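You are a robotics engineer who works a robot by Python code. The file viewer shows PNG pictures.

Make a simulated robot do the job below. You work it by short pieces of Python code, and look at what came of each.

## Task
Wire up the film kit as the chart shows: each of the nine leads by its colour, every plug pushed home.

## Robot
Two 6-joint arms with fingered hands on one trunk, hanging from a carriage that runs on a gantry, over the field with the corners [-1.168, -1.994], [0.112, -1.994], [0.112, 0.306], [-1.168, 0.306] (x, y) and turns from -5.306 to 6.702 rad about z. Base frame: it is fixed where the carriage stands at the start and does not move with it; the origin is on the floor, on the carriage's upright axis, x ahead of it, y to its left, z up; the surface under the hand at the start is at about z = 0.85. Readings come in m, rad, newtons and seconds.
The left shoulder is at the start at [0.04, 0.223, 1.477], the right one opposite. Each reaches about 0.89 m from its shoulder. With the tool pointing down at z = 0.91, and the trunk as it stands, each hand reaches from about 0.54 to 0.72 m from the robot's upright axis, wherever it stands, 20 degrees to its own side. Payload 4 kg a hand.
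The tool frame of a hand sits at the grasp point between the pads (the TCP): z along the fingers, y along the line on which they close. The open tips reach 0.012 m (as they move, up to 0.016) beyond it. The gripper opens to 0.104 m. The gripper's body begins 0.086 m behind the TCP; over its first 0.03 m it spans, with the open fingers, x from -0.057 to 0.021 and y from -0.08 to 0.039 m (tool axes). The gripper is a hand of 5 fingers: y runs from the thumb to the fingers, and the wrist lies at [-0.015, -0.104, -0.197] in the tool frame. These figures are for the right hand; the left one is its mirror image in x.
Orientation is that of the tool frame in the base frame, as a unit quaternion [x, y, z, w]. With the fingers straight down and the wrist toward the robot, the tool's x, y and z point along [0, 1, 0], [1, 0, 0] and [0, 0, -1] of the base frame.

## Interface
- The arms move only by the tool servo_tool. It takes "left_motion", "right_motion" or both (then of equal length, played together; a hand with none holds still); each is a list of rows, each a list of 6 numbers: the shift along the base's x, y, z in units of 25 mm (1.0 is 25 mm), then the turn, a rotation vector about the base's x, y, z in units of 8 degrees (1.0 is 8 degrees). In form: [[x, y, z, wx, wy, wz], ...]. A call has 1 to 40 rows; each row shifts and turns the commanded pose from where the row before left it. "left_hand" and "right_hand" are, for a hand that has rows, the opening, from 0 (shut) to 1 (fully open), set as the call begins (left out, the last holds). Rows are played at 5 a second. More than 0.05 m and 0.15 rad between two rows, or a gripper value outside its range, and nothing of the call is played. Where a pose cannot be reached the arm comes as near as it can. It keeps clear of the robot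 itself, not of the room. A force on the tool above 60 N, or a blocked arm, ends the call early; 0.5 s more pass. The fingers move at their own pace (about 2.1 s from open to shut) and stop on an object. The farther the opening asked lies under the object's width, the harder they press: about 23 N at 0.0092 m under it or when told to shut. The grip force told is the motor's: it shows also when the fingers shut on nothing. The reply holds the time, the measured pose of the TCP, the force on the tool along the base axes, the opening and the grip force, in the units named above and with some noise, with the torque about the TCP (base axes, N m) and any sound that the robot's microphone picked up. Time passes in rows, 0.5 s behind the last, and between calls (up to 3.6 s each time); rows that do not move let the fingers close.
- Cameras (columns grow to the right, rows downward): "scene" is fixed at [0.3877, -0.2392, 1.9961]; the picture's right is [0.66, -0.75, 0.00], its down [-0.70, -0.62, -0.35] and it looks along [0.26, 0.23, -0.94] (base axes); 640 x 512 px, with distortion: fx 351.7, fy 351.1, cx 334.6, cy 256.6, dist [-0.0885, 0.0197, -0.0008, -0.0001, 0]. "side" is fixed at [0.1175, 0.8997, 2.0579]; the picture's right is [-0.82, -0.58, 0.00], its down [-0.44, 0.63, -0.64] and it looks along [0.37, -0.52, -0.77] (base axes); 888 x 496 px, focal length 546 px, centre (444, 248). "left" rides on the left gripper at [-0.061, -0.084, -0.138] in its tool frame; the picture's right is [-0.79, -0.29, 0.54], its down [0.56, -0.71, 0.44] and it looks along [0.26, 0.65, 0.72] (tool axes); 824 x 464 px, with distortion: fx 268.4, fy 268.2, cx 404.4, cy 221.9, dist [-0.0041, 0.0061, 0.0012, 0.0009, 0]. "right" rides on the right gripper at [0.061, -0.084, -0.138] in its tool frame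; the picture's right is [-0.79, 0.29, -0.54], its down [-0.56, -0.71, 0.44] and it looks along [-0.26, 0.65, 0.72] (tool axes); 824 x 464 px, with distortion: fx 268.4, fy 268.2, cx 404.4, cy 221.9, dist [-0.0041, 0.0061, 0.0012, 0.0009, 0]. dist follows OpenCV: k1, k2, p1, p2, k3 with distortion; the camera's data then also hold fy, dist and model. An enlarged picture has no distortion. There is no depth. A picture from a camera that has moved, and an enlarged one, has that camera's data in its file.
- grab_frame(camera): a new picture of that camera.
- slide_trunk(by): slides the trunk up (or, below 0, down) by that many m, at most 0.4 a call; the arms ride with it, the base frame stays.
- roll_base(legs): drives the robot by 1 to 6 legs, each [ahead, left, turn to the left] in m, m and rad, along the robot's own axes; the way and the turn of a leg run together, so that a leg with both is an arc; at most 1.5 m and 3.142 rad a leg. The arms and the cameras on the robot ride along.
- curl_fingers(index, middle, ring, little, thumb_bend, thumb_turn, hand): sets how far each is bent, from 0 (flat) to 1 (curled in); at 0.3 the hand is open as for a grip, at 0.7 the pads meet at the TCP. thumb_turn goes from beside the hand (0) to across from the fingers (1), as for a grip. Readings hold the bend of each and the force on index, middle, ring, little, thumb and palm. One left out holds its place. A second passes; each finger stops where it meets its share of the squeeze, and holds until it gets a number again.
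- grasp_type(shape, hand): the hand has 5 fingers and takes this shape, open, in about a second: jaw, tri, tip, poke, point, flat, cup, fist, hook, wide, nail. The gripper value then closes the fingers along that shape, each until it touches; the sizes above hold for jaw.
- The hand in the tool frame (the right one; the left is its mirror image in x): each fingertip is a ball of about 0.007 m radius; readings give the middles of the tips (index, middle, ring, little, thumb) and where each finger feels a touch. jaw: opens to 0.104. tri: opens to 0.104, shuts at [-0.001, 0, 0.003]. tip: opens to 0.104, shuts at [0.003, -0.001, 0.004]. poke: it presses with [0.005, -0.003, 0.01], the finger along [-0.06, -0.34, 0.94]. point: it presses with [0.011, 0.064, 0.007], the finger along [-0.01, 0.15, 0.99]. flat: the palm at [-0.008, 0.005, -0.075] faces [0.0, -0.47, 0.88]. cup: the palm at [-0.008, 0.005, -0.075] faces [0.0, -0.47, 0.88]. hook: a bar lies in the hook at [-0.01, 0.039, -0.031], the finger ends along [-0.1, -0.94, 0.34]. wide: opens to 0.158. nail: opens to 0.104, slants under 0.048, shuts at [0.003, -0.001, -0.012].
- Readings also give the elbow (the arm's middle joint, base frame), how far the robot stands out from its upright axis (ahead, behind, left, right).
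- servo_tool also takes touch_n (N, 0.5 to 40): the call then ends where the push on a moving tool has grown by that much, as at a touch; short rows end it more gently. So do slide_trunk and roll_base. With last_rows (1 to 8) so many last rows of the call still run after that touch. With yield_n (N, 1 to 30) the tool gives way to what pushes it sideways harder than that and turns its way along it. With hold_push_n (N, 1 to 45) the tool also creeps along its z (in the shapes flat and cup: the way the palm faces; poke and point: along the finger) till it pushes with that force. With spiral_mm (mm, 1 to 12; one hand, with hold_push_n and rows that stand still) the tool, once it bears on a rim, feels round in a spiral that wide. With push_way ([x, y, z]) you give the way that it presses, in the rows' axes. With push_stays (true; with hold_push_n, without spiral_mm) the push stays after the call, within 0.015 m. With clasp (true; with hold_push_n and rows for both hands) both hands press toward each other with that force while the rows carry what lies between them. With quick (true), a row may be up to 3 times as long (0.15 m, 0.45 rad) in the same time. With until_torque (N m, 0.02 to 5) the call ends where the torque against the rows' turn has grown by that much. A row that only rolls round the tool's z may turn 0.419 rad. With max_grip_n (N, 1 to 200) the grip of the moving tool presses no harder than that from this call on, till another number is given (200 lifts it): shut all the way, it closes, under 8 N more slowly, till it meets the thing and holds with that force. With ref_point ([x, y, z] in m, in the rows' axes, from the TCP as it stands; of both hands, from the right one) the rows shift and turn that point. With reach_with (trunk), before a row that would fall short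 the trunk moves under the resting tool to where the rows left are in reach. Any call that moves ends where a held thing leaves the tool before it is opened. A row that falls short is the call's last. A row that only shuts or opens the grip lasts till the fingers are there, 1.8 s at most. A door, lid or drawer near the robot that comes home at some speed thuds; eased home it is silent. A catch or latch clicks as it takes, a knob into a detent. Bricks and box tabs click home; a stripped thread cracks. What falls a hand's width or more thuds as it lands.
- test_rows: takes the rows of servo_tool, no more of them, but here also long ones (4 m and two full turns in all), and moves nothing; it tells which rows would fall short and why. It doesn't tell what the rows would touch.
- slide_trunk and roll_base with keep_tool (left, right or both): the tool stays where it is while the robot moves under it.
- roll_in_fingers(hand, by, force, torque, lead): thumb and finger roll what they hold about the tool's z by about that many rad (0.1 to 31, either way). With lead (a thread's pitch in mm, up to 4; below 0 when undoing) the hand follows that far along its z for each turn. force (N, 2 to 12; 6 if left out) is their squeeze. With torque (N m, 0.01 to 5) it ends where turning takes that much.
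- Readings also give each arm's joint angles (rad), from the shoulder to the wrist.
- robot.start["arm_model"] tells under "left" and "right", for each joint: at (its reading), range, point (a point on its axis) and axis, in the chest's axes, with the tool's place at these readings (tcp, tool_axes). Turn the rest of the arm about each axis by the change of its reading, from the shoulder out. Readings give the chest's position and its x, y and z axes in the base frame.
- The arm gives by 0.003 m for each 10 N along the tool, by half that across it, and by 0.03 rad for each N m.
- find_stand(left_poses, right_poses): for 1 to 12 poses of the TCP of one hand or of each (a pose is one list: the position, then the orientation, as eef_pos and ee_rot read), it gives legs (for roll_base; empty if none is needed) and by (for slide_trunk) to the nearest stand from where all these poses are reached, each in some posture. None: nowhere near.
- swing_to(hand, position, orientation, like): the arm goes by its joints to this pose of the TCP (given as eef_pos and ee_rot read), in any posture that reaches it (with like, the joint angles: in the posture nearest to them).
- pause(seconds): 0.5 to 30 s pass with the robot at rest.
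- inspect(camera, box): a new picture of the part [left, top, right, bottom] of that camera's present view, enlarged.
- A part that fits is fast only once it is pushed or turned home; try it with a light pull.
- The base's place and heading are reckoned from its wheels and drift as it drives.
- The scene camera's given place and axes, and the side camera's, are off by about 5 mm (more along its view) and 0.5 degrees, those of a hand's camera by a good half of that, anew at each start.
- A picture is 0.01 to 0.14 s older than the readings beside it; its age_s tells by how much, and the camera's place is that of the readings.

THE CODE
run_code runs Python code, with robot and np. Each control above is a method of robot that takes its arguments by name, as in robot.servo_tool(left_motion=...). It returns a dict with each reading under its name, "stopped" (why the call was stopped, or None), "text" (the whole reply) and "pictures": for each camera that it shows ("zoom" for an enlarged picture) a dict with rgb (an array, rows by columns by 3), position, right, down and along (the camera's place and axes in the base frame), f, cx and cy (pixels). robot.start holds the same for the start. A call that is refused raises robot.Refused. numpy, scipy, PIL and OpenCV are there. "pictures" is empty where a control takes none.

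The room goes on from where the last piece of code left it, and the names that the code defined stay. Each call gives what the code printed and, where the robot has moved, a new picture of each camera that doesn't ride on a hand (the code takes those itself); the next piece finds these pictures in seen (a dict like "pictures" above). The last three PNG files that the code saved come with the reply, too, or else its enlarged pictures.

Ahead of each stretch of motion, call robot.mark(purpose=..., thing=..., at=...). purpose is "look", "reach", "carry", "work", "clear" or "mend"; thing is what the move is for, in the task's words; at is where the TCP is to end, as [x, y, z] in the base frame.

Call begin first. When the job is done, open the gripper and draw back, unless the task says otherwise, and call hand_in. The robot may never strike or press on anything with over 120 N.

Request:
begin()

```text
The code runs in /workdir/runs/start0.
time_s: 0.0
left_eef_pos: [0.5209, 0.3209, 1.1763]
left_ee_rot: [0.707, 0.707, -0.001, 0.0]
left_force: [-0.1, 0.3, -0.1]
left_torque: [0.0, -0.03, 0.0]
left_width: 0.1038
left_gripper_force: 0.1
left_shape: jaw
left_bend: [0.3, 0.3, 0.3, 0.3, 0.3, 0.98]
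left_finger forces: [0.0, 0.0, 0.0, 0.1, 0.1, 0.0]
left_fingertips: [[-0.0116, 0.0575, 0.0026], [0.0107, 0.0587, 0.0035], [0.0316, 0.0593, 0.0], [0.0545, 0.0547, -0.0179], [0.0002, -0.0592, 0.0021]]
left_joint angles: [0.328, 0.227, 0.0, 2.056, 0.218, -1.728, 0.106]
left_elbow: [0.1755, 0.2999, 1.169]
right_eef_pos: [0.5853, -0.2124, 0.9822]
right_ee_rot: [0.708, 0.707, 0.0, 0.0]
right_force: [0.2, 1.0, 0.3]
right_torque: [-0.02, -0.02, 0.0]
right_width: 0.1037
right_gripper_force: 0.1
right_shape: jaw
right_bend: [0.3, 0.3, 0.3, 0.3, 0.3, 0.98]
right_finger forces: [0.0, 0.0, 0.0, 0.0, 0.1, 0.0]
right_fingertips: [[0.0112, 0.0577, 0.0027], [-0.0103, 0.0588, 0.0048], [-0.0314, 0.0584, -0.0008], [-0.0546, 0.0553, -0.018], [-0.0004, -0.059, 0.0023]]
right_joint angles: [0.3, -0.136, 0.0, 1.422, -0.145, -1.077, 0.023]
right_elbow: [0.1696, -0.1762, 1.1591]
trunk travel left (down, up): [-0.65, 0.15]
robot x, y, heading: [0.0007, 0.0004, 0.003]
stands out: [0.661, 0.094, 0.384, 0.286]
chest position: [-0.0007, -0.0008, 1.4767]
chest axes: [[1.0, 0.0, 0.0], [0.0, 1.0, 0.0], [0.0, 0.0, 1.0]]
at 0 s; pictures: scene, side
```

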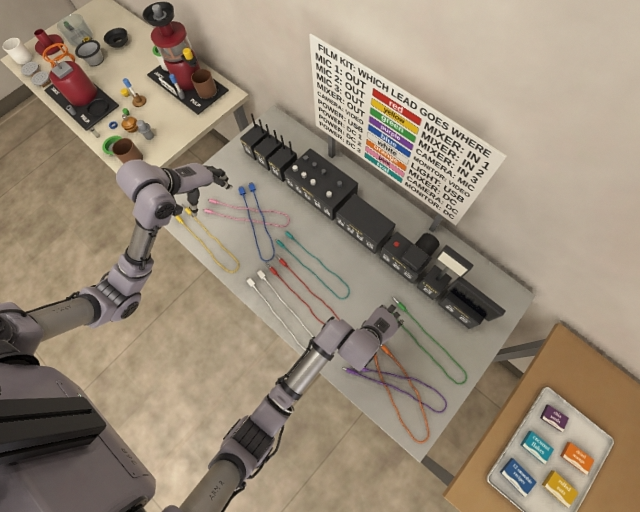

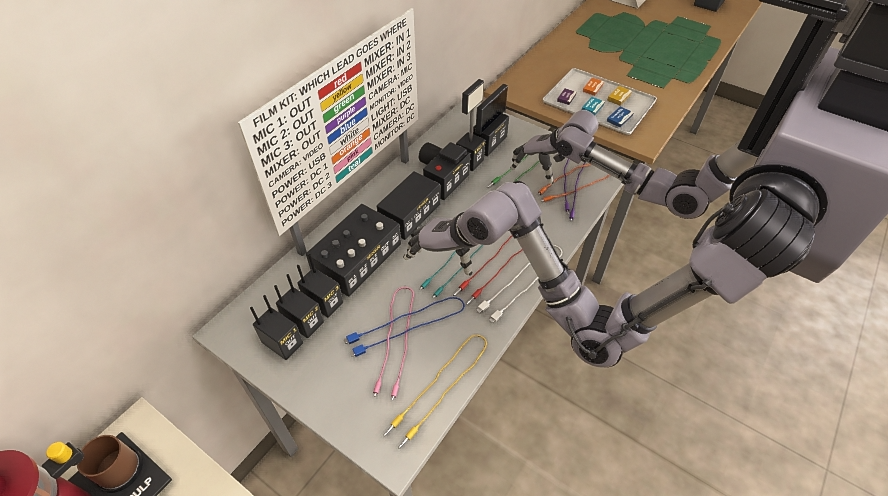

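```python
from PIL import Image
import cv2, json
print(robot.start.keys())
print(robot.start['arm_model'])
def save(p,name): Image.fromarray(p['rgb']).save(name)
r=robot.inspect(camera='scene',box=[295,25,515,235]); save(r['pictures']['zoom'],'a.png')
print({k:v for k,v in r['pictures']['zoom'].items() if k!='rgb'}, r['pictures']['zoom']['rgb'].shape)
r=robot.grab_frame(camera='left'); save(r['pictures']['left'],'b.png')
print({k:v for k,v in r['pictures']['left'].items() if k!='rgb'})
r=robot.grab_frame(camera='right'); save(r['pictures']['right'],'c.png')
print(r['text'])
```

```text
dict_keys(['stopped', 'text', 'time_s', 'left_eef_pos', 'left_ee_rot', 'left_force', 'left_torque', 'left_width', 'left_gripper_force', 'left_shape', 'left_bend', 'left_finger forces', 'left_fingertips', 'left_joint angles', 'left_elbow', 'right_eef_pos', 'right_ee_rot', 'right_force', 'right_torque', 'right_width', 'right_gripper_force', 'right_shape', 'right_bend', 'right_finger forces', 'right_fingertips', 'right_joint angles', 'right_elbow', 'trunk travel left (down, up)', 'robot x, y, heading', 'stands out', 'chest position', 'chest axes', 'pictures', 'arm_model'])
{'left': {'at': [0.32865, 0.22777, 0.0, 2.05635, 0.21869, -1.7277, 0.10716], 'range': [[-1.15192, 2.96706], [-0.40143, 2.56563], [0.0, 0.0], [0.03491, 2.51327], [-2.86234, 2.86234], [-2.00713, 2.00713], [-3.00197, 3.00197]], 'point': [[0.04, 0.1524, 0.0], [0.04, 0.223, 0.0], [0.0725, 0.2463, -0.0952], [0.1769, 0.3007, -0.3075], [0.2669, 0.2963, -0.2569], [0.4172, 0.3364, -0.1025], [0.4503, 0.3364, -0.1464]], 'axis': [[0.0, -1.0, 0.0], [0.9465, 0.0, 0.3228], [0.0, 0.0, 0.0], [0.0729, -0.9742, -0.2136], [-0.6903, 0.1053, -0.7158], [-0.0851, -0.9943, -0.0643], [-0.6018, -0.0001, 0.7986]], 'slides': [False, False, False, False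, False, False, False], 'tcp': [0.5217, 0.3214, -0.2998], 'tool_axes': [[-0.0003, 1.0, -0.0001], [1.0, 0.0003, 0.0], [0.0, -0.0001, -1.0]]}, 'right': {'at': [0.29985, -0.13614, 0.0, 1.42192, -0.14539, -1.07757, 0.02269], 'range': [[-1.15192, 2.96706], [-0.40143, 2.56563], [0.0, 0.0], [0.03491, 2.51327], [-2.86234, 2.86234], [-2.00713, 2.00713], [-3.00197, 3.00197]], 'point': [[0.04, -0.1523, 0.0], [0.04, -0.223, 0.0], [0.0702, -0.209, -0.0977], [0.1696, -0.1763, -0.3168], [0.2718, -0.1702, -0.3314], [0.4805, -0.2286, -0.2987], [0.5136, -0.2285, -0.3426]], 'axis': [[0.0, -1.0, 0.0], [-0.9554, 0.0, -0.2954], [0.0, 0.0, 0.0], [0.0401, -0.9907, -0.1297], [0.9882, 0.0201, 0.1517], [0.0183, -0.9997, 0.0136], [0.6018, 0.0002, -0.7987]], 'slides': [False, False, False, False, False, False, False], 'tcp': [0.5849, -0.2135, -0.496], 'tool_axes': [[-0.0001, 1.0, 0.0001], [1.0, 0.0001, -0.0001], [-0.0001, 0.0001, -1.0]]}}
{'position': array([ 0.3877, -0.2392,  1.9961]), 'right': array([ 0.6597, -0.7515,  0.    ]), 'down': array([-0.7034, -0.6174, -0.3523]), 'along': array([ 0.2647,  0.2324, -0.9359]), 'f': 804.2, 'cx': 148.4, 'cy': 561.5, 'age_s': 0.031} (512, 640, 3)
{'position': array([0.4372, 0.2598, 1.3125]), 'right': array([-0.2879, -0.7891, -0.5427]), 'down': array([-0.7066,  0.5575, -0.4357]), 'along': array([ 0.6464,  0.258 , -0.7181]), 'f': 268.4, 'cx': 404.4, 'cy': 221.9, 'fy': 268.2, 'dist': array([-0.0041,  0.0061,  0.0012,  0.0009,  0.    ]), 'model': 'radial', 'age_s': 0.022}
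taken
at 0 s; pictures: a.png, b.png, c.png
```

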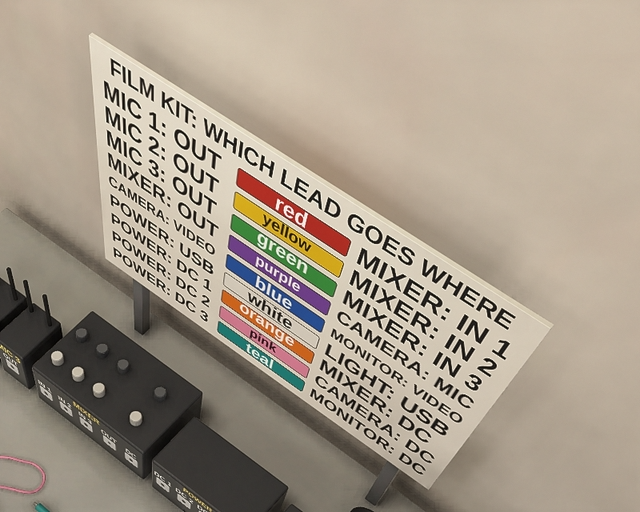

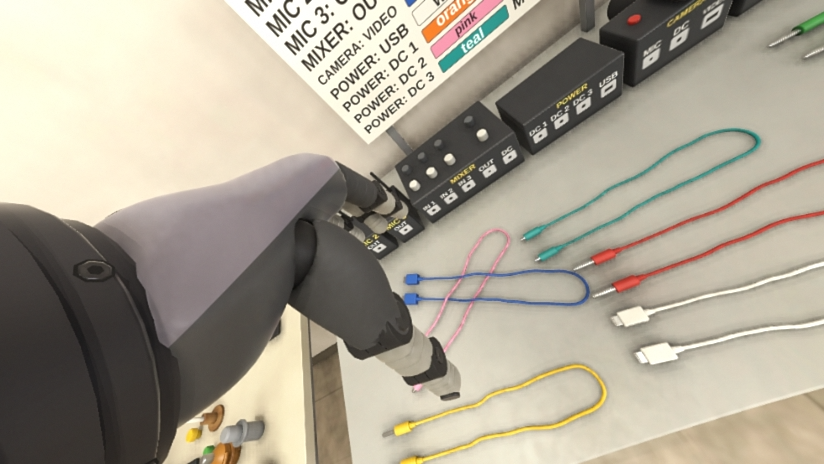

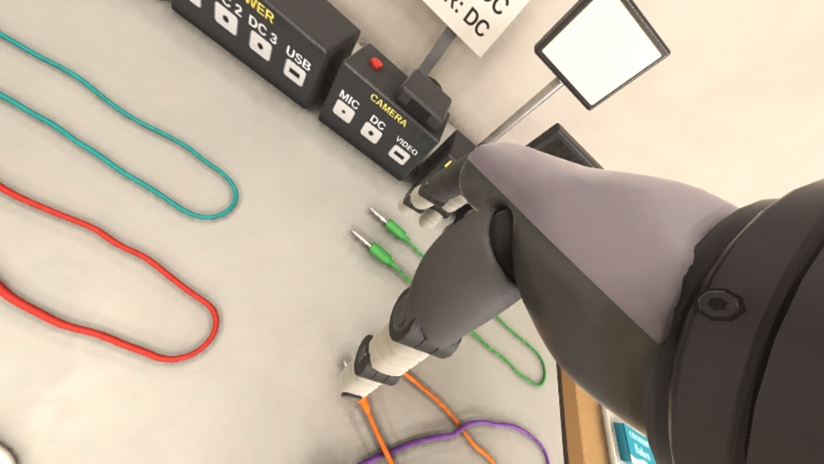

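```python
Z={}
def insp(cam,box,name=None,key=None):
    r=robot.inspect(camera=cam,box=list(box)); p=r['pictures']['zoom']
    if name: save(p,name)
    if key: Z[key]=p
    return p
insp('side',[240,230,420,370],'a.png','s1')
insp('side',[360,80,540,260],'b.png','s2')
insp('side',[330,260,520,460],'c.png','s3')
for k in Z: print({a:b for a,b in Z[k].items() if a!='rgb'},Z[k]['rgb'].shape)
```

```text
{'position': array([0.1175, 0.8997, 2.0579]), 'right': array([-0.8157, -0.5785,  0.    ]), 'down': array([-0.4448,  0.6273, -0.6393]), 'along': array([ 0.3698, -0.5214, -0.769 ]), 'f': 1934.7, 'cx': 847.9, 'cy': 63.8, 'age_s': 0.023} (496, 888, 3)
{'position': array([0.1175, 0.8997, 2.0579]), 'right': array([-0.8157, -0.5785,  0.    ]), 'down': array([-0.4448,  0.6273, -0.6393]), 'along': array([ 0.3698, -0.5214, -0.769 ]), 'f': 1504.7, 'cx': 427.5, 'cy': 462.9, 'age_s': 0.023} (496, 888, 3)
{'position': array([0.1175, 0.8997, 2.0579]), 'right': array([-0.8157, -0.5785,  0.    ]), 'down': array([-0.4448,  0.6273, -0.6393]), 'along': array([ 0.3698, -0.5214, -0.769 ]), 'f': 1354.3, 'cx': 491.1, 'cy': -29.8, 'age_s': 0.023} (496, 888, 3)
at 0 s; pictures: a.png, b.png, c.png
```

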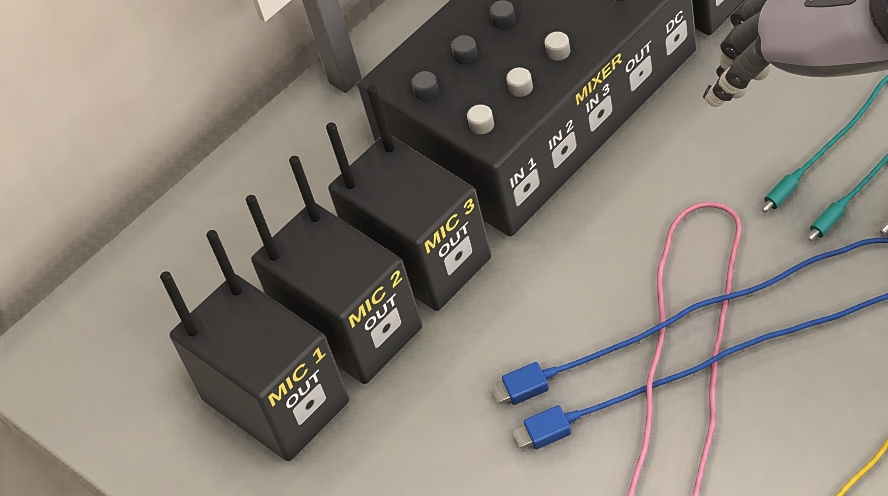

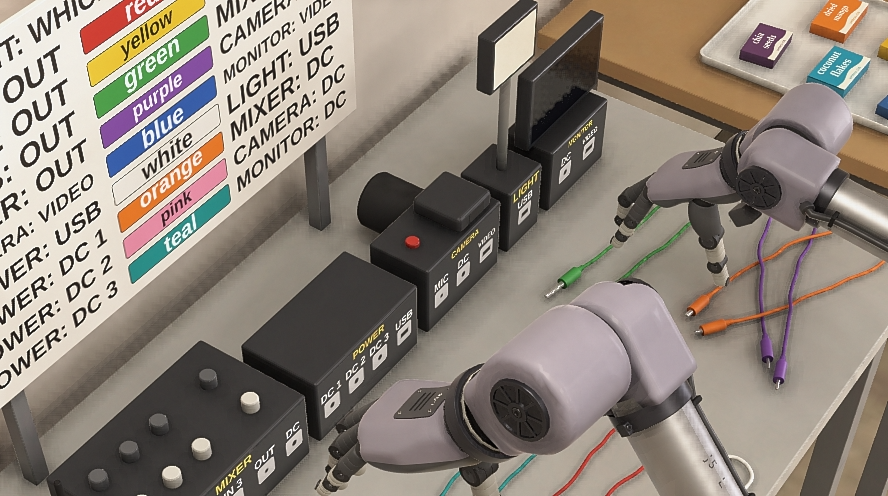

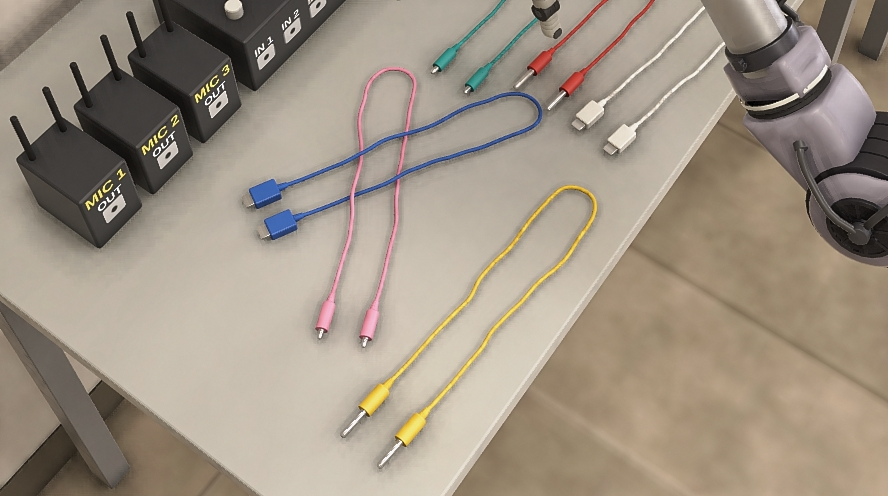

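```python
insp('scene',[160,110,320,270],'a.png','c1')
insp('scene',[230,170,410,330],'b.png','c2')
insp('scene',[330,230,520,450],'c.png','c3')
for k in Z: print({a:b for a,b in Z[k].items() if a!='rgb'},Z[k]['rgb'].shape)
```

```text
{'position': array([0.1175, 0.8997, 2.0579]), 'right': array([-0.8157, -0.5785,  0.    ]), 'down': array([-0.4448,  0.6273, -0.6393]), 'along': array([ 0.3698, -0.5214, -0.769 ]), 'f': 1934.7, 'cx': 847.9, 'cy': 63.8, 'age_s': 0.023} (496, 888, 3)
{'position': array([0.1175, 0.8997, 2.0579]), 'right': array([-0.8157, -0.5785,  0.    ]), 'down': array([-0.4448,  0.6273, -0.6393]), 'along': array([ 0.3698, -0.5214, -0.769 ]), 'f': 1504.7, 'cx': 427.5, 'cy': 462.9, 'age_s': 0.023} (496, 888, 3)
{'position': array([0.1175, 0.8997, 2.0579]), 'right': array([-0.8157, -0.5785,  0.    ]), 'down': array([-0.4448,  0.6273, -0.6393]), 'along': array([ 0.3698, -0.5214, -0.769 ]), 'f': 1354.3, 'cx': 491.1, 'cy': -29.8, 'age_s': 0.023} (496, 888, 3)
{'position': array([ 0.3877, -0.2392,  1.9961]), 'right': array([ 0.6597, -0.7515,  0.    ]), 'down': array([-0.7034, -0.6174, -0.3523]), 'along': array([ 0.2647,  0.2324, -0.9359]), 'f': 1085.7, 'cx': 621.7, 'cy': 469.4, 'age_s': 0.031} (512, 640, 3)
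{'position': array([ 0.3877, -0.2392,  1.9961]), 'right': array([ 0.6597, -0.7515,  0.    ]), 'down': array([-0.7034, -0.6174, -0.3523]), 'along': array([ 0.2647,  0.2324, -0.9359]), 'f': 1110.0, 'cx': 367.0, 'cy': 277.0, 'age_s': 0.031} (512, 640, 3)
{'position': array([ 0.3877, -0.2392,  1.9961]), 'right': array([ 0.6597, -0.7515,  0.    ]), 'down': array([-0.7034, -0.6174, -0.3523]), 'along': array([ 0.2647,  0.2324, -0.9359]), 'f': 778.3, 'cx': 109.2, 'cy': 60.2, 'age_s': 0.031} (512, 640, 3)
at 0 s; pictures: a.png, b.png, c.png
```

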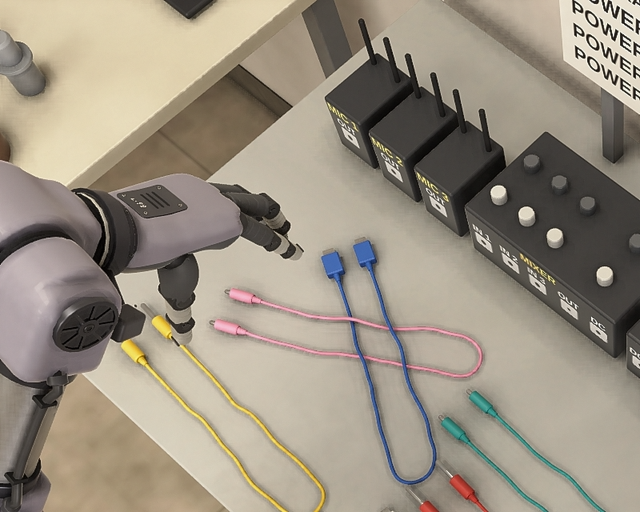

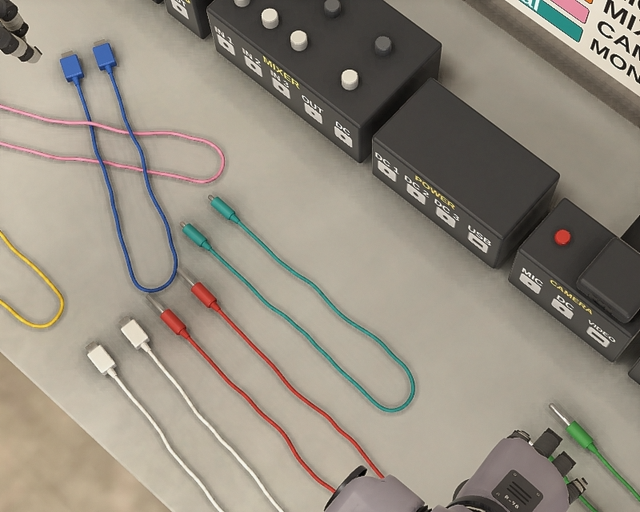

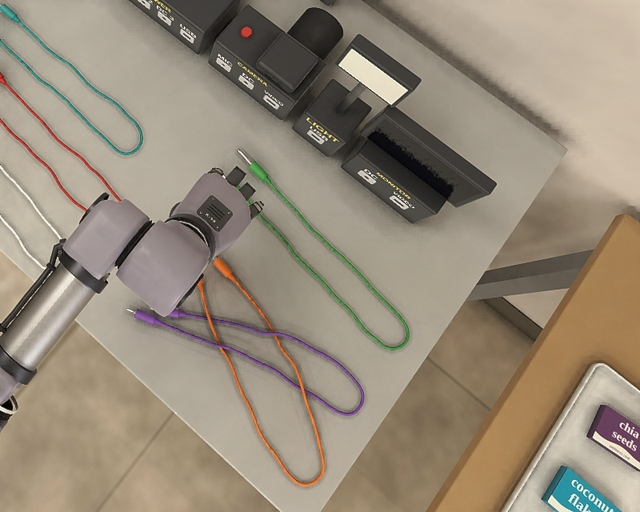

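```python
from scipy.spatial.transform import Rotation as Rot
def ray(p,u,v):
    x=(u-p['cx'])/p['f']; y=(v-p['cy'])/p.get('fy',p['f'])
    if 'dist' in p and p['dist'] is not None:
        K=np.eye(3)
        xy=cv2.undistortPoints(np.array([[[x,y]]],float),K,np.array(p['dist'],float))[0,0]; x,y=xy
    d=x*np.array(p['right'])+y*np.array(p['down'])+np.array(p['along'])
    return np.array(p['position'],float), d/np.linalg.norm(d)
def proj(p,X):
    X=np.asarray(X,float); d=X-np.array(p['position'])
    x=d@np.array(p['right']); y=d@np.array(p['down']); z=d@np.array(p['along'])
    z=np.where(z<1e-4,1e-4,z)
    x=x/z;y=y/z
    if 'dist' in p and p['dist'] is not None:
        k1,k2,p1,p2,k3=p['dist']; r2=x*x+y*y; r2=np.minimum(r2,6)
        rad=1+k1*r2+k2*r2**2+k3*r2**3
        x,y=x*rad+2*p1*x*y+p2*(r2+2*x*x), y*rad+p1*(r2+2*y*y)+2*p2*x*y
    return np.stack([p['cx']+p['f']*x,p['cy']+p.get('fy',p['f'])*y],-1)
def onz(p,u,v,z):
    o,d=ray(p,u,v); return o+d*(z-o[2])/d[2]
def onx(p,u,v,x):
    o,d=ray(p,u,v); return o+d*(x-o[0])/d[0]
def tri(obs):
    A=np.zeros((3,3));b=np.zeros(3);rs=[]
    for p,u,v in obs:
        o,d=ray(p,u,v);M=np.eye(3)-np.outer(d,d);A+=M;b+=M@o;rs.append((M,o))
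    X=np.linalg.solve(A,b)
    return X,[round(float(np.linalg.norm(M@(X-o)))*1000,1) for M,o in rs]
def sample(ps,P):
    out=np.zeros(P.shape[:2]+(3,),np.uint8); best=np.full(P.shape[:2],-1e9)
    for p in ps:
        uv=proj(p,P).astype(np.float32); h,w=p['rgb'].shape[:2]
        m=np.minimum(np.minimum(uv[...,0],w-1-uv[...,0]),np.minimum(uv[...,1],h-1-uv[...,1]))
        im=cv2.remap(p['rgb'],uv[...,0],uv[...,1],cv2.INTER_CUBIC)
        sel=(m>0)&(m>best); out[sel]=im[sel]; best[sel]=m[sel]
    return out
def topview(ps,x0,x1,y0,y1,z,res,grid=0.05):
    # image up = +x, image right = -y
    xs=np.arange(x1,x0,-res); ys=np.arange(y1,y0,-res)
    P=np.stack([xs[:,None]+0*ys[None],0*xs[:,None]+ys[None],np.full((len(xs),len(ys)),z)],-1)
    im=sample(ps,P).copy()
    if grid:
        for x in np.arange(np.ceil(x0/grid)*grid,x1,grid):
            r=int(round((x1-x)/res)); 
            if r<im.shape[0]: im[r,::4]=(255,255,0) ; cv2.putText(im,f'{x:.3f}',(2,r-2),0,0.4,(255,0,0),1)
        for y in np.arange(np.ceil(y0/grid)*grid,y1,grid):
            c=int(round((y1-y)/res)); 
            if c<im.shape[1]: im[::4,c]=(255,255,0); cv2.putText(im,f'{y:.3f}',(c+2,12),0,0.4,(255,0,0),1)
    return im
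def tiles(cam,box,tw,th):
    out=[]
    for u in np.arange(box[0],box[2],tw*0.85):
        for v in np.arange(box[1],box[3],th*0.85):
            W,H={'scene':(640,512),'side':(888,496)}.get(cam,(824,464))
            u_=min(u,W-tw);v_=min(v,H-th)
            out.append(insp(cam,[int(u_),int(v_),int(u_+tw),int(v_+th)]))
    return out
import time
t=time.time()
T_scene=tiles('scene',[160,100,520,460],120,96)
T_side=tiles('side',[230,90,630,460],160,90)
print(len(T_scene),len(T_side),time.time()-t)
Image.fromarray(topview(T_scene,0.38,0.95,-0.62,0.72,0.85,0.0008)).save('a.png')
Image.fromarray(topview(T_side,0.38,0.95,-0.62,0.72,0.85,0.0008)).save('b.png')
```

```text
20 15 37.75102162361145
at 0 s; pictures: a.png, b.png
```

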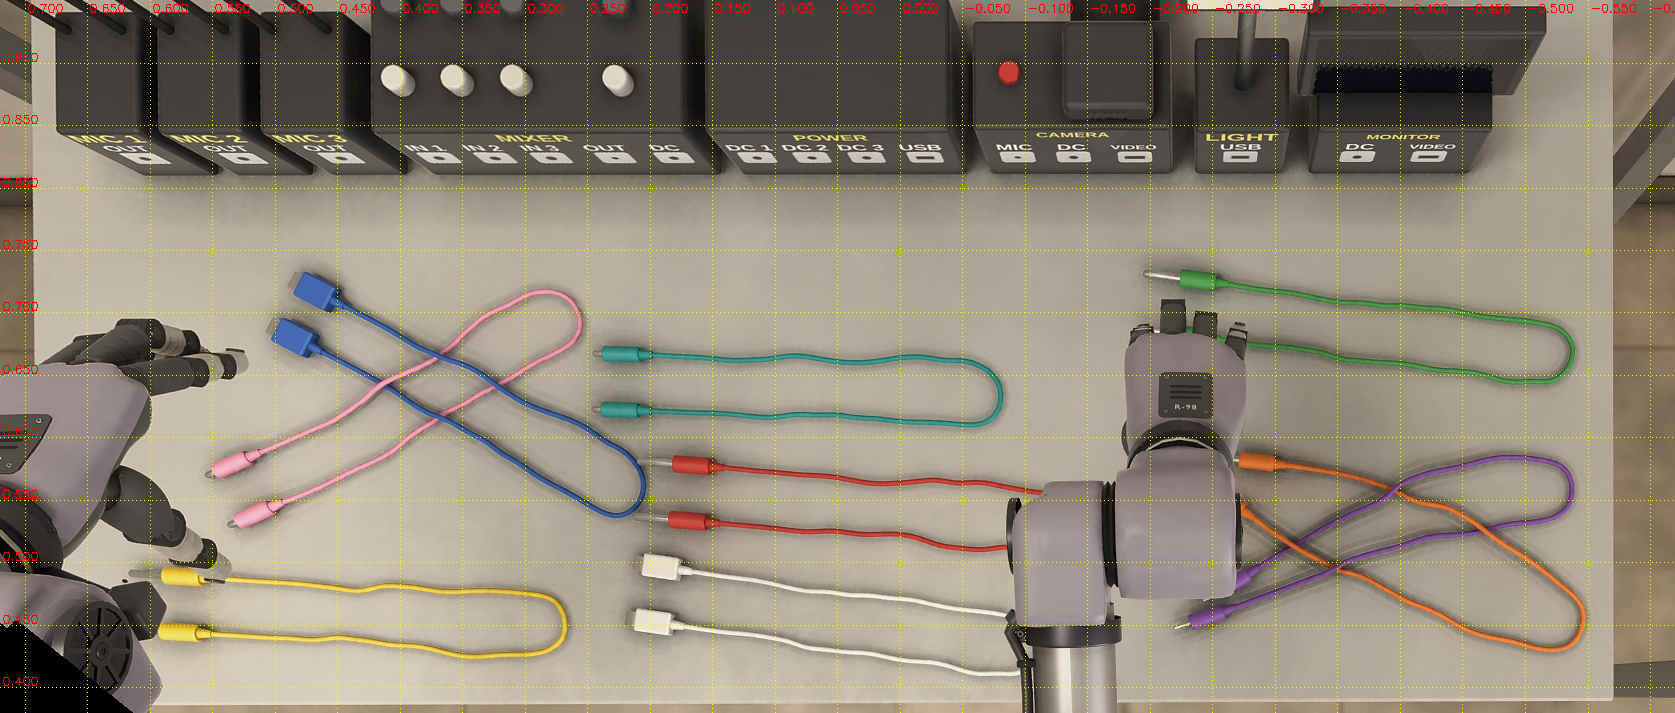

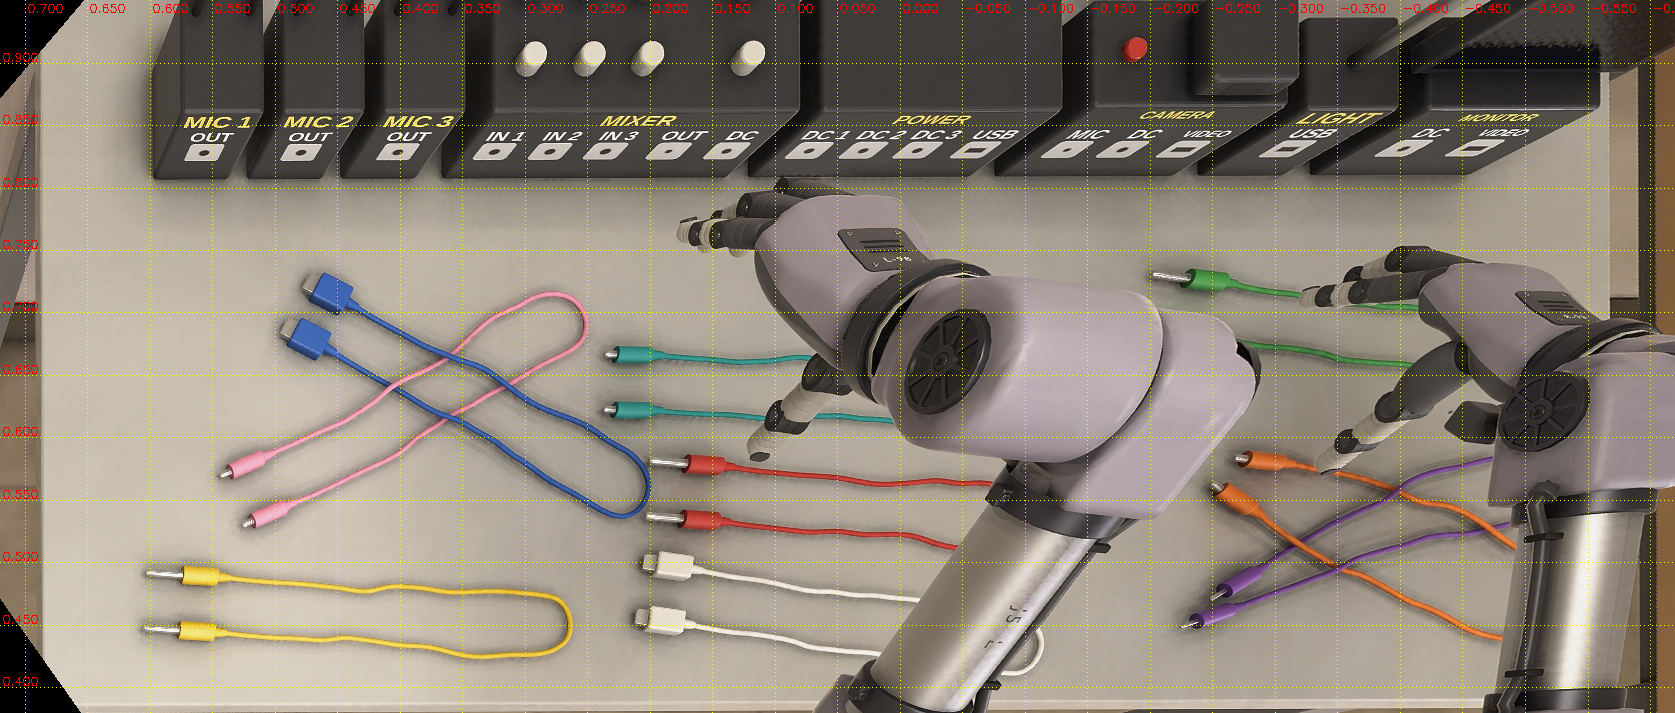

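```python
def frontview(ps,y0,y1,z0,z1,x,res,grid=0.02):
    zs=np.arange(z1,z0,-res); ys=np.arange(y1,y0,-res)
    P=np.stack([np.full((len(zs),len(ys)),x),0*zs[:,None]+ys[None],zs[:,None]+0*ys[None]],-1)
    im=sample(ps,P).copy()
    if grid:
        for z in np.arange(np.ceil(z0/grid)*grid,z1,grid):
            r=int(round((z1-z)/res)); 
            if r<im.shape[0]: im[r,::6]=(255,255,0) ; cv2.putText(im,f'{z:.2f}',(2,r-2),0,0.4,(255,0,0),1)
        for y in np.arange(np.ceil(y0/grid)*grid,y1,grid):
            c=int(round((y1-y)/res)); 
            if c<im.shape[1]: im[::6,c]=(255,255,0); cv2.putText(im,f'{y:.2f}',(c+2,12),0,0.35,(255,0,0),1)
    return im
T_left=[insp('left',b) for b in ([350,160,500,270],[440,100,590,210],[520,50,670,160],[620,0,770,90])]
T_right=[insp('right',b) for b in ([170,0,320,100],[300,70,450,190])]
for nm,(y0,y1) in zip('ab',[(0.05,0.62),(-0.48,0.09)]):
    ims=[frontview(T,y0,y1,0.84,0.95,0.81,0.0004) for T in (T_scene,T_side,T_left,T_right)]
    Image.fromarray(np.vstack(ims)).save(nm+'.png')
```

```text
at 0 s; pictures: a.png, b.png
```

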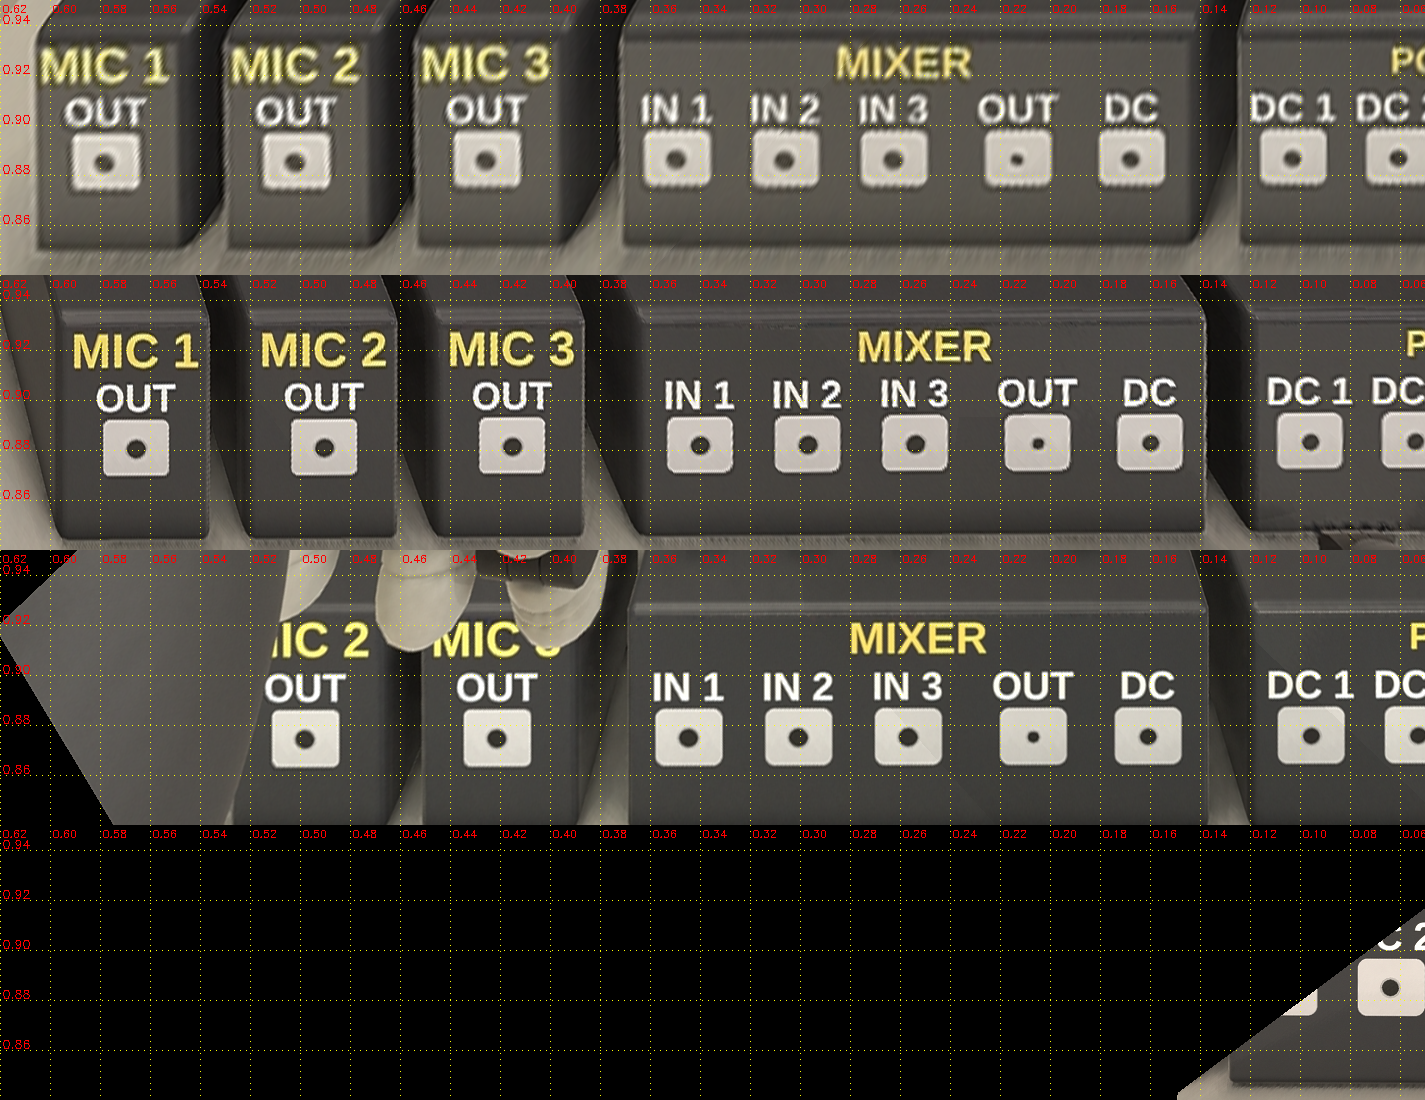

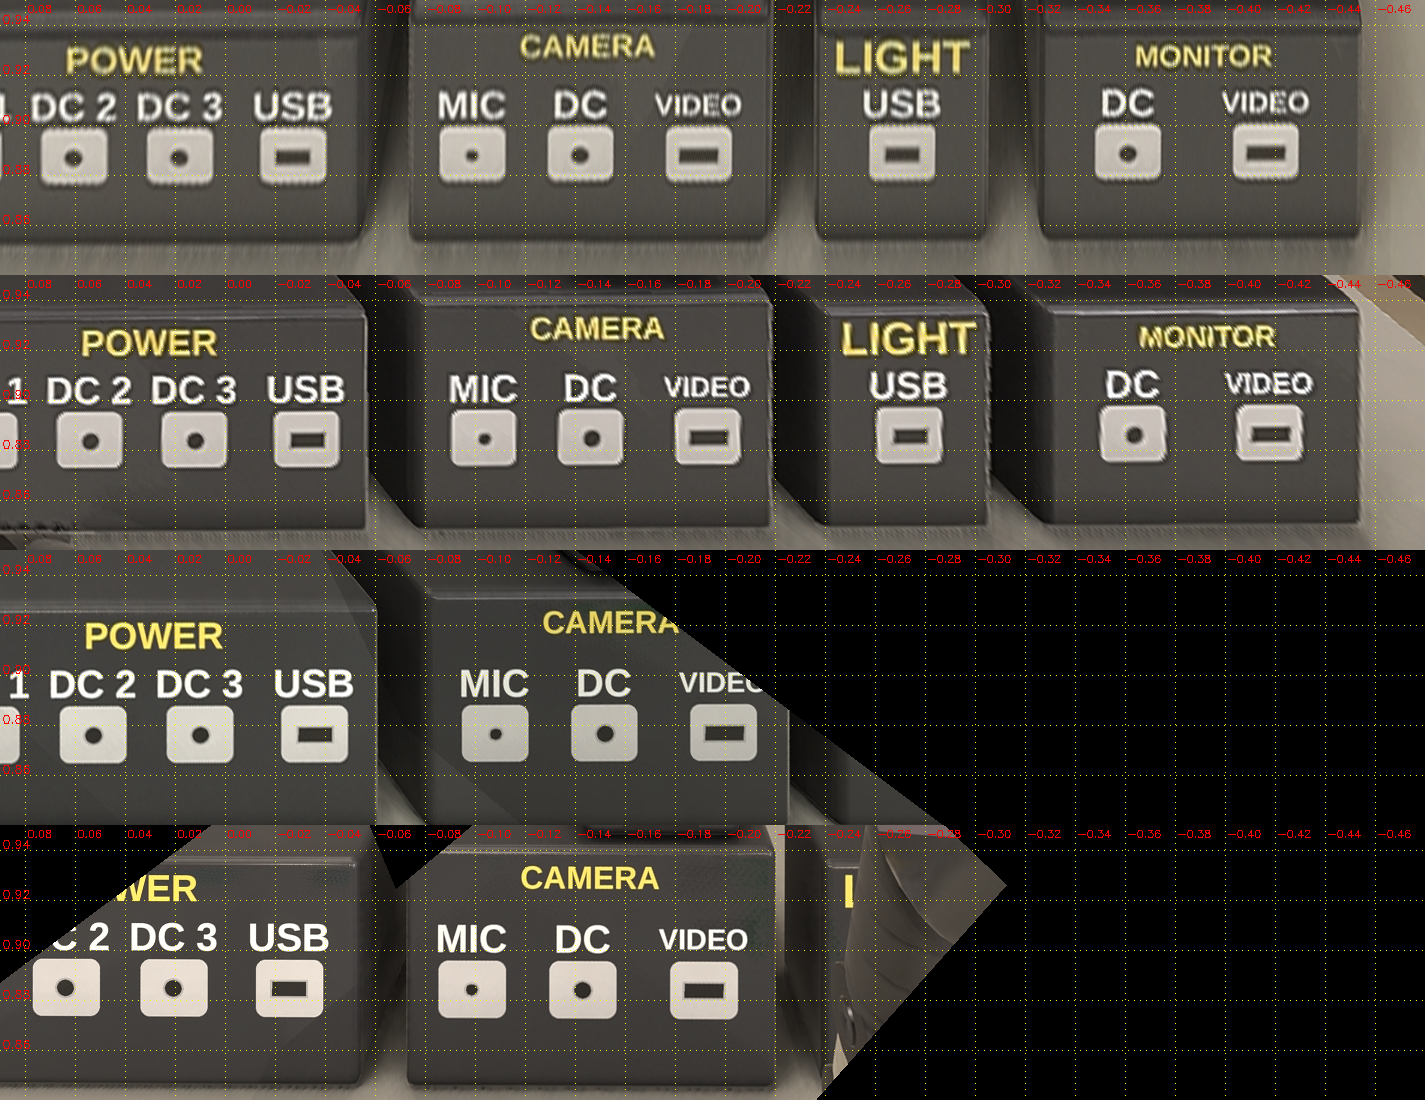

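```python
def look(cam,X,half,name=None):
    # enlarged picture centred on the world point X, half = half width in px of the plain view
    base=robot.start['pictures'][cam] if cam in('scene','side') else robot.grab_frame(camera=cam)['pictures'][cam]
    u,v=proj(base,np.array(X,float)); H,W=base['rgb'].shape[:2]; hv=half*H/W
    u=np.clip(u,half,W-half); v=np.clip(v,hv,H-hv)
    return insp(cam,[int(round(u-half)),int(round(v-hv)),int(round(u+half)),int(round(v+hv))],name)
L1=look('left',[0.64,0.37,0.853],68,'a.png')
L2=look('left',[0.53,0.18,0.855],90,'b.png')
S1=look('side',[0.52,-0.37,0.853],60,'c.png')
```

```text
at 0 s; pictures: a.png, b.png, c.png
```

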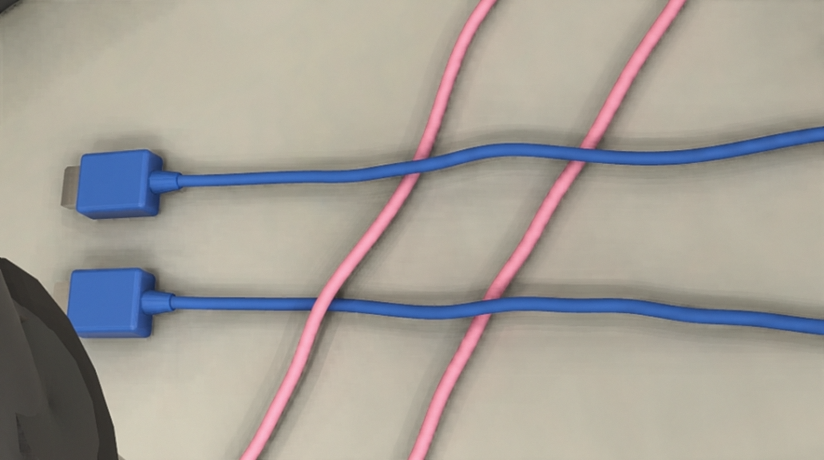

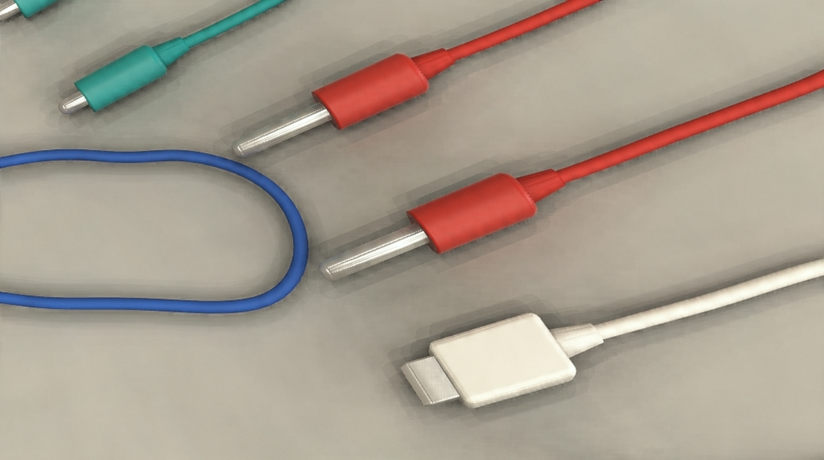

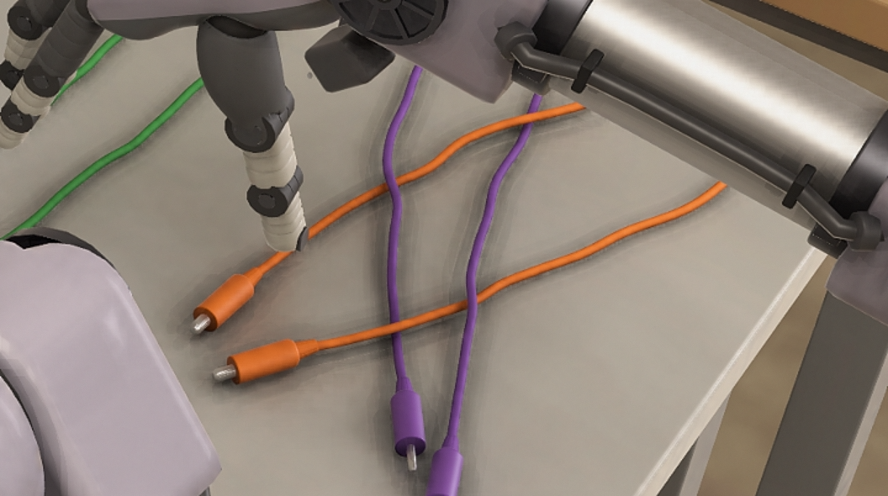

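```python
from scipy.optimize import least_squares
AM=robot.start['arm_model']
def fk(side,q,pts=False):
    m=AM[side]; R=np.eye(3); t=np.zeros(3); P=[]
    for i in range(7):
        a=np.array(m['axis'][i],float); p=np.array(m['point'][i],float)
        P.append(R@p+t)
        if np.linalg.norm(a)<0.5: continue
        Ri=Rot.from_rotvec(a/np.linalg.norm(a)*(q[i]-m['at'][i])).as_matrix()
        t=t+R@(p-Ri@p); R=R@Ri
    X=R@np.array(m['tcp'])+t; Rt=R@np.array(m['tool_axes']).T
    return (X,Rt,np.array(P)) if pts else (X,Rt)
def Rz(a): return Rot.from_euler('z',a).as_matrix()
def Ry(a): return Rot.from_euler('y',a).as_matrix()
def Rx(a): return Rot.from_euler('x',a).as_matrix()
IDX=[0,1,3,4,5,6]
def ik(side,X,R,stand,q0=None):
    bx,by,h,cz=stand
    Xc=Rz(-h)@(np.array(X)-[bx,by,cz]); Rc=Rz(-h)@R
    m=AM[side]; q0=np.array(m['at'] if q0 is None else q0,float)
    lo=np.array([m['range'][i][0] for i in IDX]); hi=np.array([m['range'][i][1] for i in IDX])
    def f(v):
        q=np.zeros(7); q[IDX]=v; x,r=fk(side,q)
        return np.r_[x-Xc,0.2*Rot.from_matrix(r@Rc.T).as_rotvec()]
    s=least_squares(f,np.clip(q0[IDX],lo+1e-3,hi-1e-3),bounds=(lo,hi),xtol=1e-6,ftol=1e-8,max_nfev=60)
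    q=np.zeros(7); q[IDX]=s.x
    return q,float(np.linalg.norm(s.fun)),float(min((s.x-lo).min(),(hi-s.x).min()))
D=np.deg2rad
R0=np.array([[1,0,0],[0,-1,0],[0,0,-1.]])  # tool x = +x, z down
def Rtool(yaw,tilt,roll=0.): # plug direction yaw; tilt: fingers lean toward the plug tip
    return Rz(yaw)@Rx(roll)@Ry(-tilt)@R0
print(Rtool(0,D(20)), Rtool(D(90),0))
for y in (0.573,0.42,0.26,0.1,-0.1,-0.27,-0.416):
    best=[]
    for by in (0.306,0.2,0.1,0,-0.15):
      for h in (-30,-15,0,15,30,45,60):
        for cz in (1.25,1.35):
            q,e,mg=ik('right',[0.79,y,0.885],Rtool(0,D(20)),(0.11,by,D(h),cz),[0.6,0,0,1.2,-0.8,-1.2,0.8])
            if e<1e-3: best.append((round(mg,2),by,h,cz,np.round(q[IDX],2).tolist()))
    best.sort(reverse=True); print(y,len(best)); [print('   ',b) for b in best[:5]]
sc=robot.start['pictures']['scene']
print(onz(sc,247,92,0.85),onz(sc,160,170,0.85),onz(sc,555,322,0.85),onz(sc,443,495,0.85))
```

```text
[[ 0.93969262  0.          0.34202014]
 [ 0.         -1.          0.        ]
 [ 0.34202014  0.         -0.93969262]] [[ 2.22044605e-16  1.00000000e+00  0.00000000e+00]
 [ 1.00000000e+00 -2.22044605e-16  0.00000000e+00]
 [ 0.00000000e+00  0.00000000e+00 -1.00000000e+00]]
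0.573 2
    (0.12, 0.306, 60, 1.35, [0.99, 0.09, 0.15, -0.56, -1.56, 2.78])
    (0.06, 0.306, 60, 1.25, [0.85, 0.1, 0.75, -0.59, -1.95, 2.52])
0.42 6
    (0.29, 0.306, 45, 1.35, [0.64, -0.01, 0.82, -0.68, -1.72, 2.47])
    (0.23, 0.2, 60, 1.35, [0.69, 0.14, 0.71, -0.52, -1.78, 2.61])
    (0.2, 0.2, 45, 1.25, [0.98, -0.12, 0.49, -0.72, -1.8, 2.54])
    (0.14, 0.306, 30, 1.25, [0.89, -0.26, 0.64, -0.86, -1.75, 2.37])
    (0.09, 0.306, 60, 1.35, [0.37, 0.29, 1.2, -0.39, -1.91, 2.51])
0.26 17
    (0.36, 0.306, 30, 1.35, [0.52, -0.04, 1.01, -0.75, -1.62, 2.23])
    (0.34, 0.1, 45, 1.35, [0.79, -0.06, 0.54, -0.7, -1.65, 2.58])
    (0.28, 0, 60, 1.35, [0.9, 0.09, 0.33, -0.55, -1.64, 2.73])
    (0.24, 0.2, 45, 1.35, [0.5, 0.07, 1.04, -0.63, -1.76, 2.38])
    (0.22, 0.2, 30, 1.35, [0.75, -0.18, 0.58, -0.83, -1.57, 2.45])
0.1 27
    (0.38, 0.306, 30, 1.35, [0.29, 0.26, 1.32, -0.47, -1.62, 2.11])
    (0.38, 0.2, 30, 1.35, [0.44, 0.05, 1.14, -0.67, -1.63, 2.17])
    (0.37, 0.306, 15, 1.35, [0.54, -0.03, 0.98, -0.75, -1.44, 2.04])
    (0.35, 0.306, 15, 1.25, [0.58, -0.04, 1.24, -0.75, -1.66, 1.84])
    (0.31, -0.15, 60, 1.35, [0.83, 0.1, 0.47, -0.54, -1.69, 2.69])
-0.1 34
    (0.69, 0.306, 15, 1.35, [0.44, 0.34, 1.06, -0.39, -1.32, 1.9])
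    (0.58, 0.306, 30, 1.35, [0.0, 0.73, 1.36, 0.01, -1.43, 2.18])
    (0.54, 0.2, 15, 1.35, [0.47, 0.14, 1.07, -0.58, -1.4, 1.95])
    (0.45, 0.306, 0, 1.35, [0.75, 0.05, 0.61, -0.68, -1.11, 1.9])
    (0.45, 0.306, 0, 1.25, [0.74, 0.05, 0.96, -0.61, -1.38, 1.68])
-0.27 31
    (0.9, 0.306, 30, 1.35, [-0.09, 0.97, 1.02, 0.29, -1.03, 2.1])
    (0.78, 0.2, 15, 1.35, [0.44, 0.45, 0.98, -0.29, -1.23, 1.86])
    (0.71, 0.2, 30, 1.35, [-0.07, 0.85, 1.29, 0.14, -1.3, 2.2])
    (0.7, 0.306, 15, 1.25, [0.48, 0.71, 1.05, -0.03, -1.3, 1.69])
    (0.65, 0.1, 15, 1.35, [0.45, 0.28, 1.08, -0.46, -1.35, 1.91])
-0.416 26
    (0.85, 0.1, 15, 1.35, [0.46, 0.52, 0.89, -0.23, -1.14, 1.83])
    (0.82, 0.1, 30, 1.35, [-0.11, 0.92, 1.2, 0.22, -1.19, 2.18])
    (0.81, 0.2, 30, 1.35, [-0.02, 0.97, 0.84, 0.32, -0.92, 1.99])
    (0.8, 0.2, 15, 1.25, [0.53, 0.75, 0.91, 0.0, -1.2, 1.63])
    (0.7, 0, 15, 1.35, [0.44, 0.36, 1.05, -0.37, -1.3, 1.89])
[1.03634829 0.83746759 0.85      ] [0.53171276 0.80521768 0.85      ] [ 1.02424197 -0.66876312  0.85      ] [ 0.36474707 -0.6752259   0.85      ]
at 0 s; pictures: none, as the robot has not moved
```

```python
for i in range(4):
    t=time.time(); r=robot.grab_frame(camera='right'); p=r['pictures']['right']; print(list(r.keys()),p['position'],p['along'],p['right'],round(time.time()-t,2))
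insp('side',[430,70,530,170],'a.png','sl')
insp('scene',[400,220,520,335],'b.png','cl')
print(Z['sl']['f'],Z['cl']['f'])
```

```text
['stopped', 'text', 'taken', 'pictures'] [ 0.5003 -0.1528  1.1195] [ 0.6461 -0.257  -0.7187] [ 0.2884 -0.7896  0.5416] 2.02
['stopped', 'text', 'taken', 'pictures'] [ 0.5003 -0.1528  1.1195] [ 0.6461 -0.257  -0.7187] [ 0.2884 -0.7896  0.5416] 2.14
['stopped', 'text', 'taken', 'pictures'] [ 0.5003 -0.1528  1.1195] [ 0.6461 -0.257  -0.7187] [ 0.2884 -0.7896  0.5416] 0.92
['stopped', 'text', 'taken', 'pictures'] [ 0.5003 -0.1528  1.1195] [ 0.6461 -0.257  -0.7187] [ 0.2884 -0.7896  0.5416] 0.73
2708.5 1520.6
at 0 s; pictures: a.png, b.png
```

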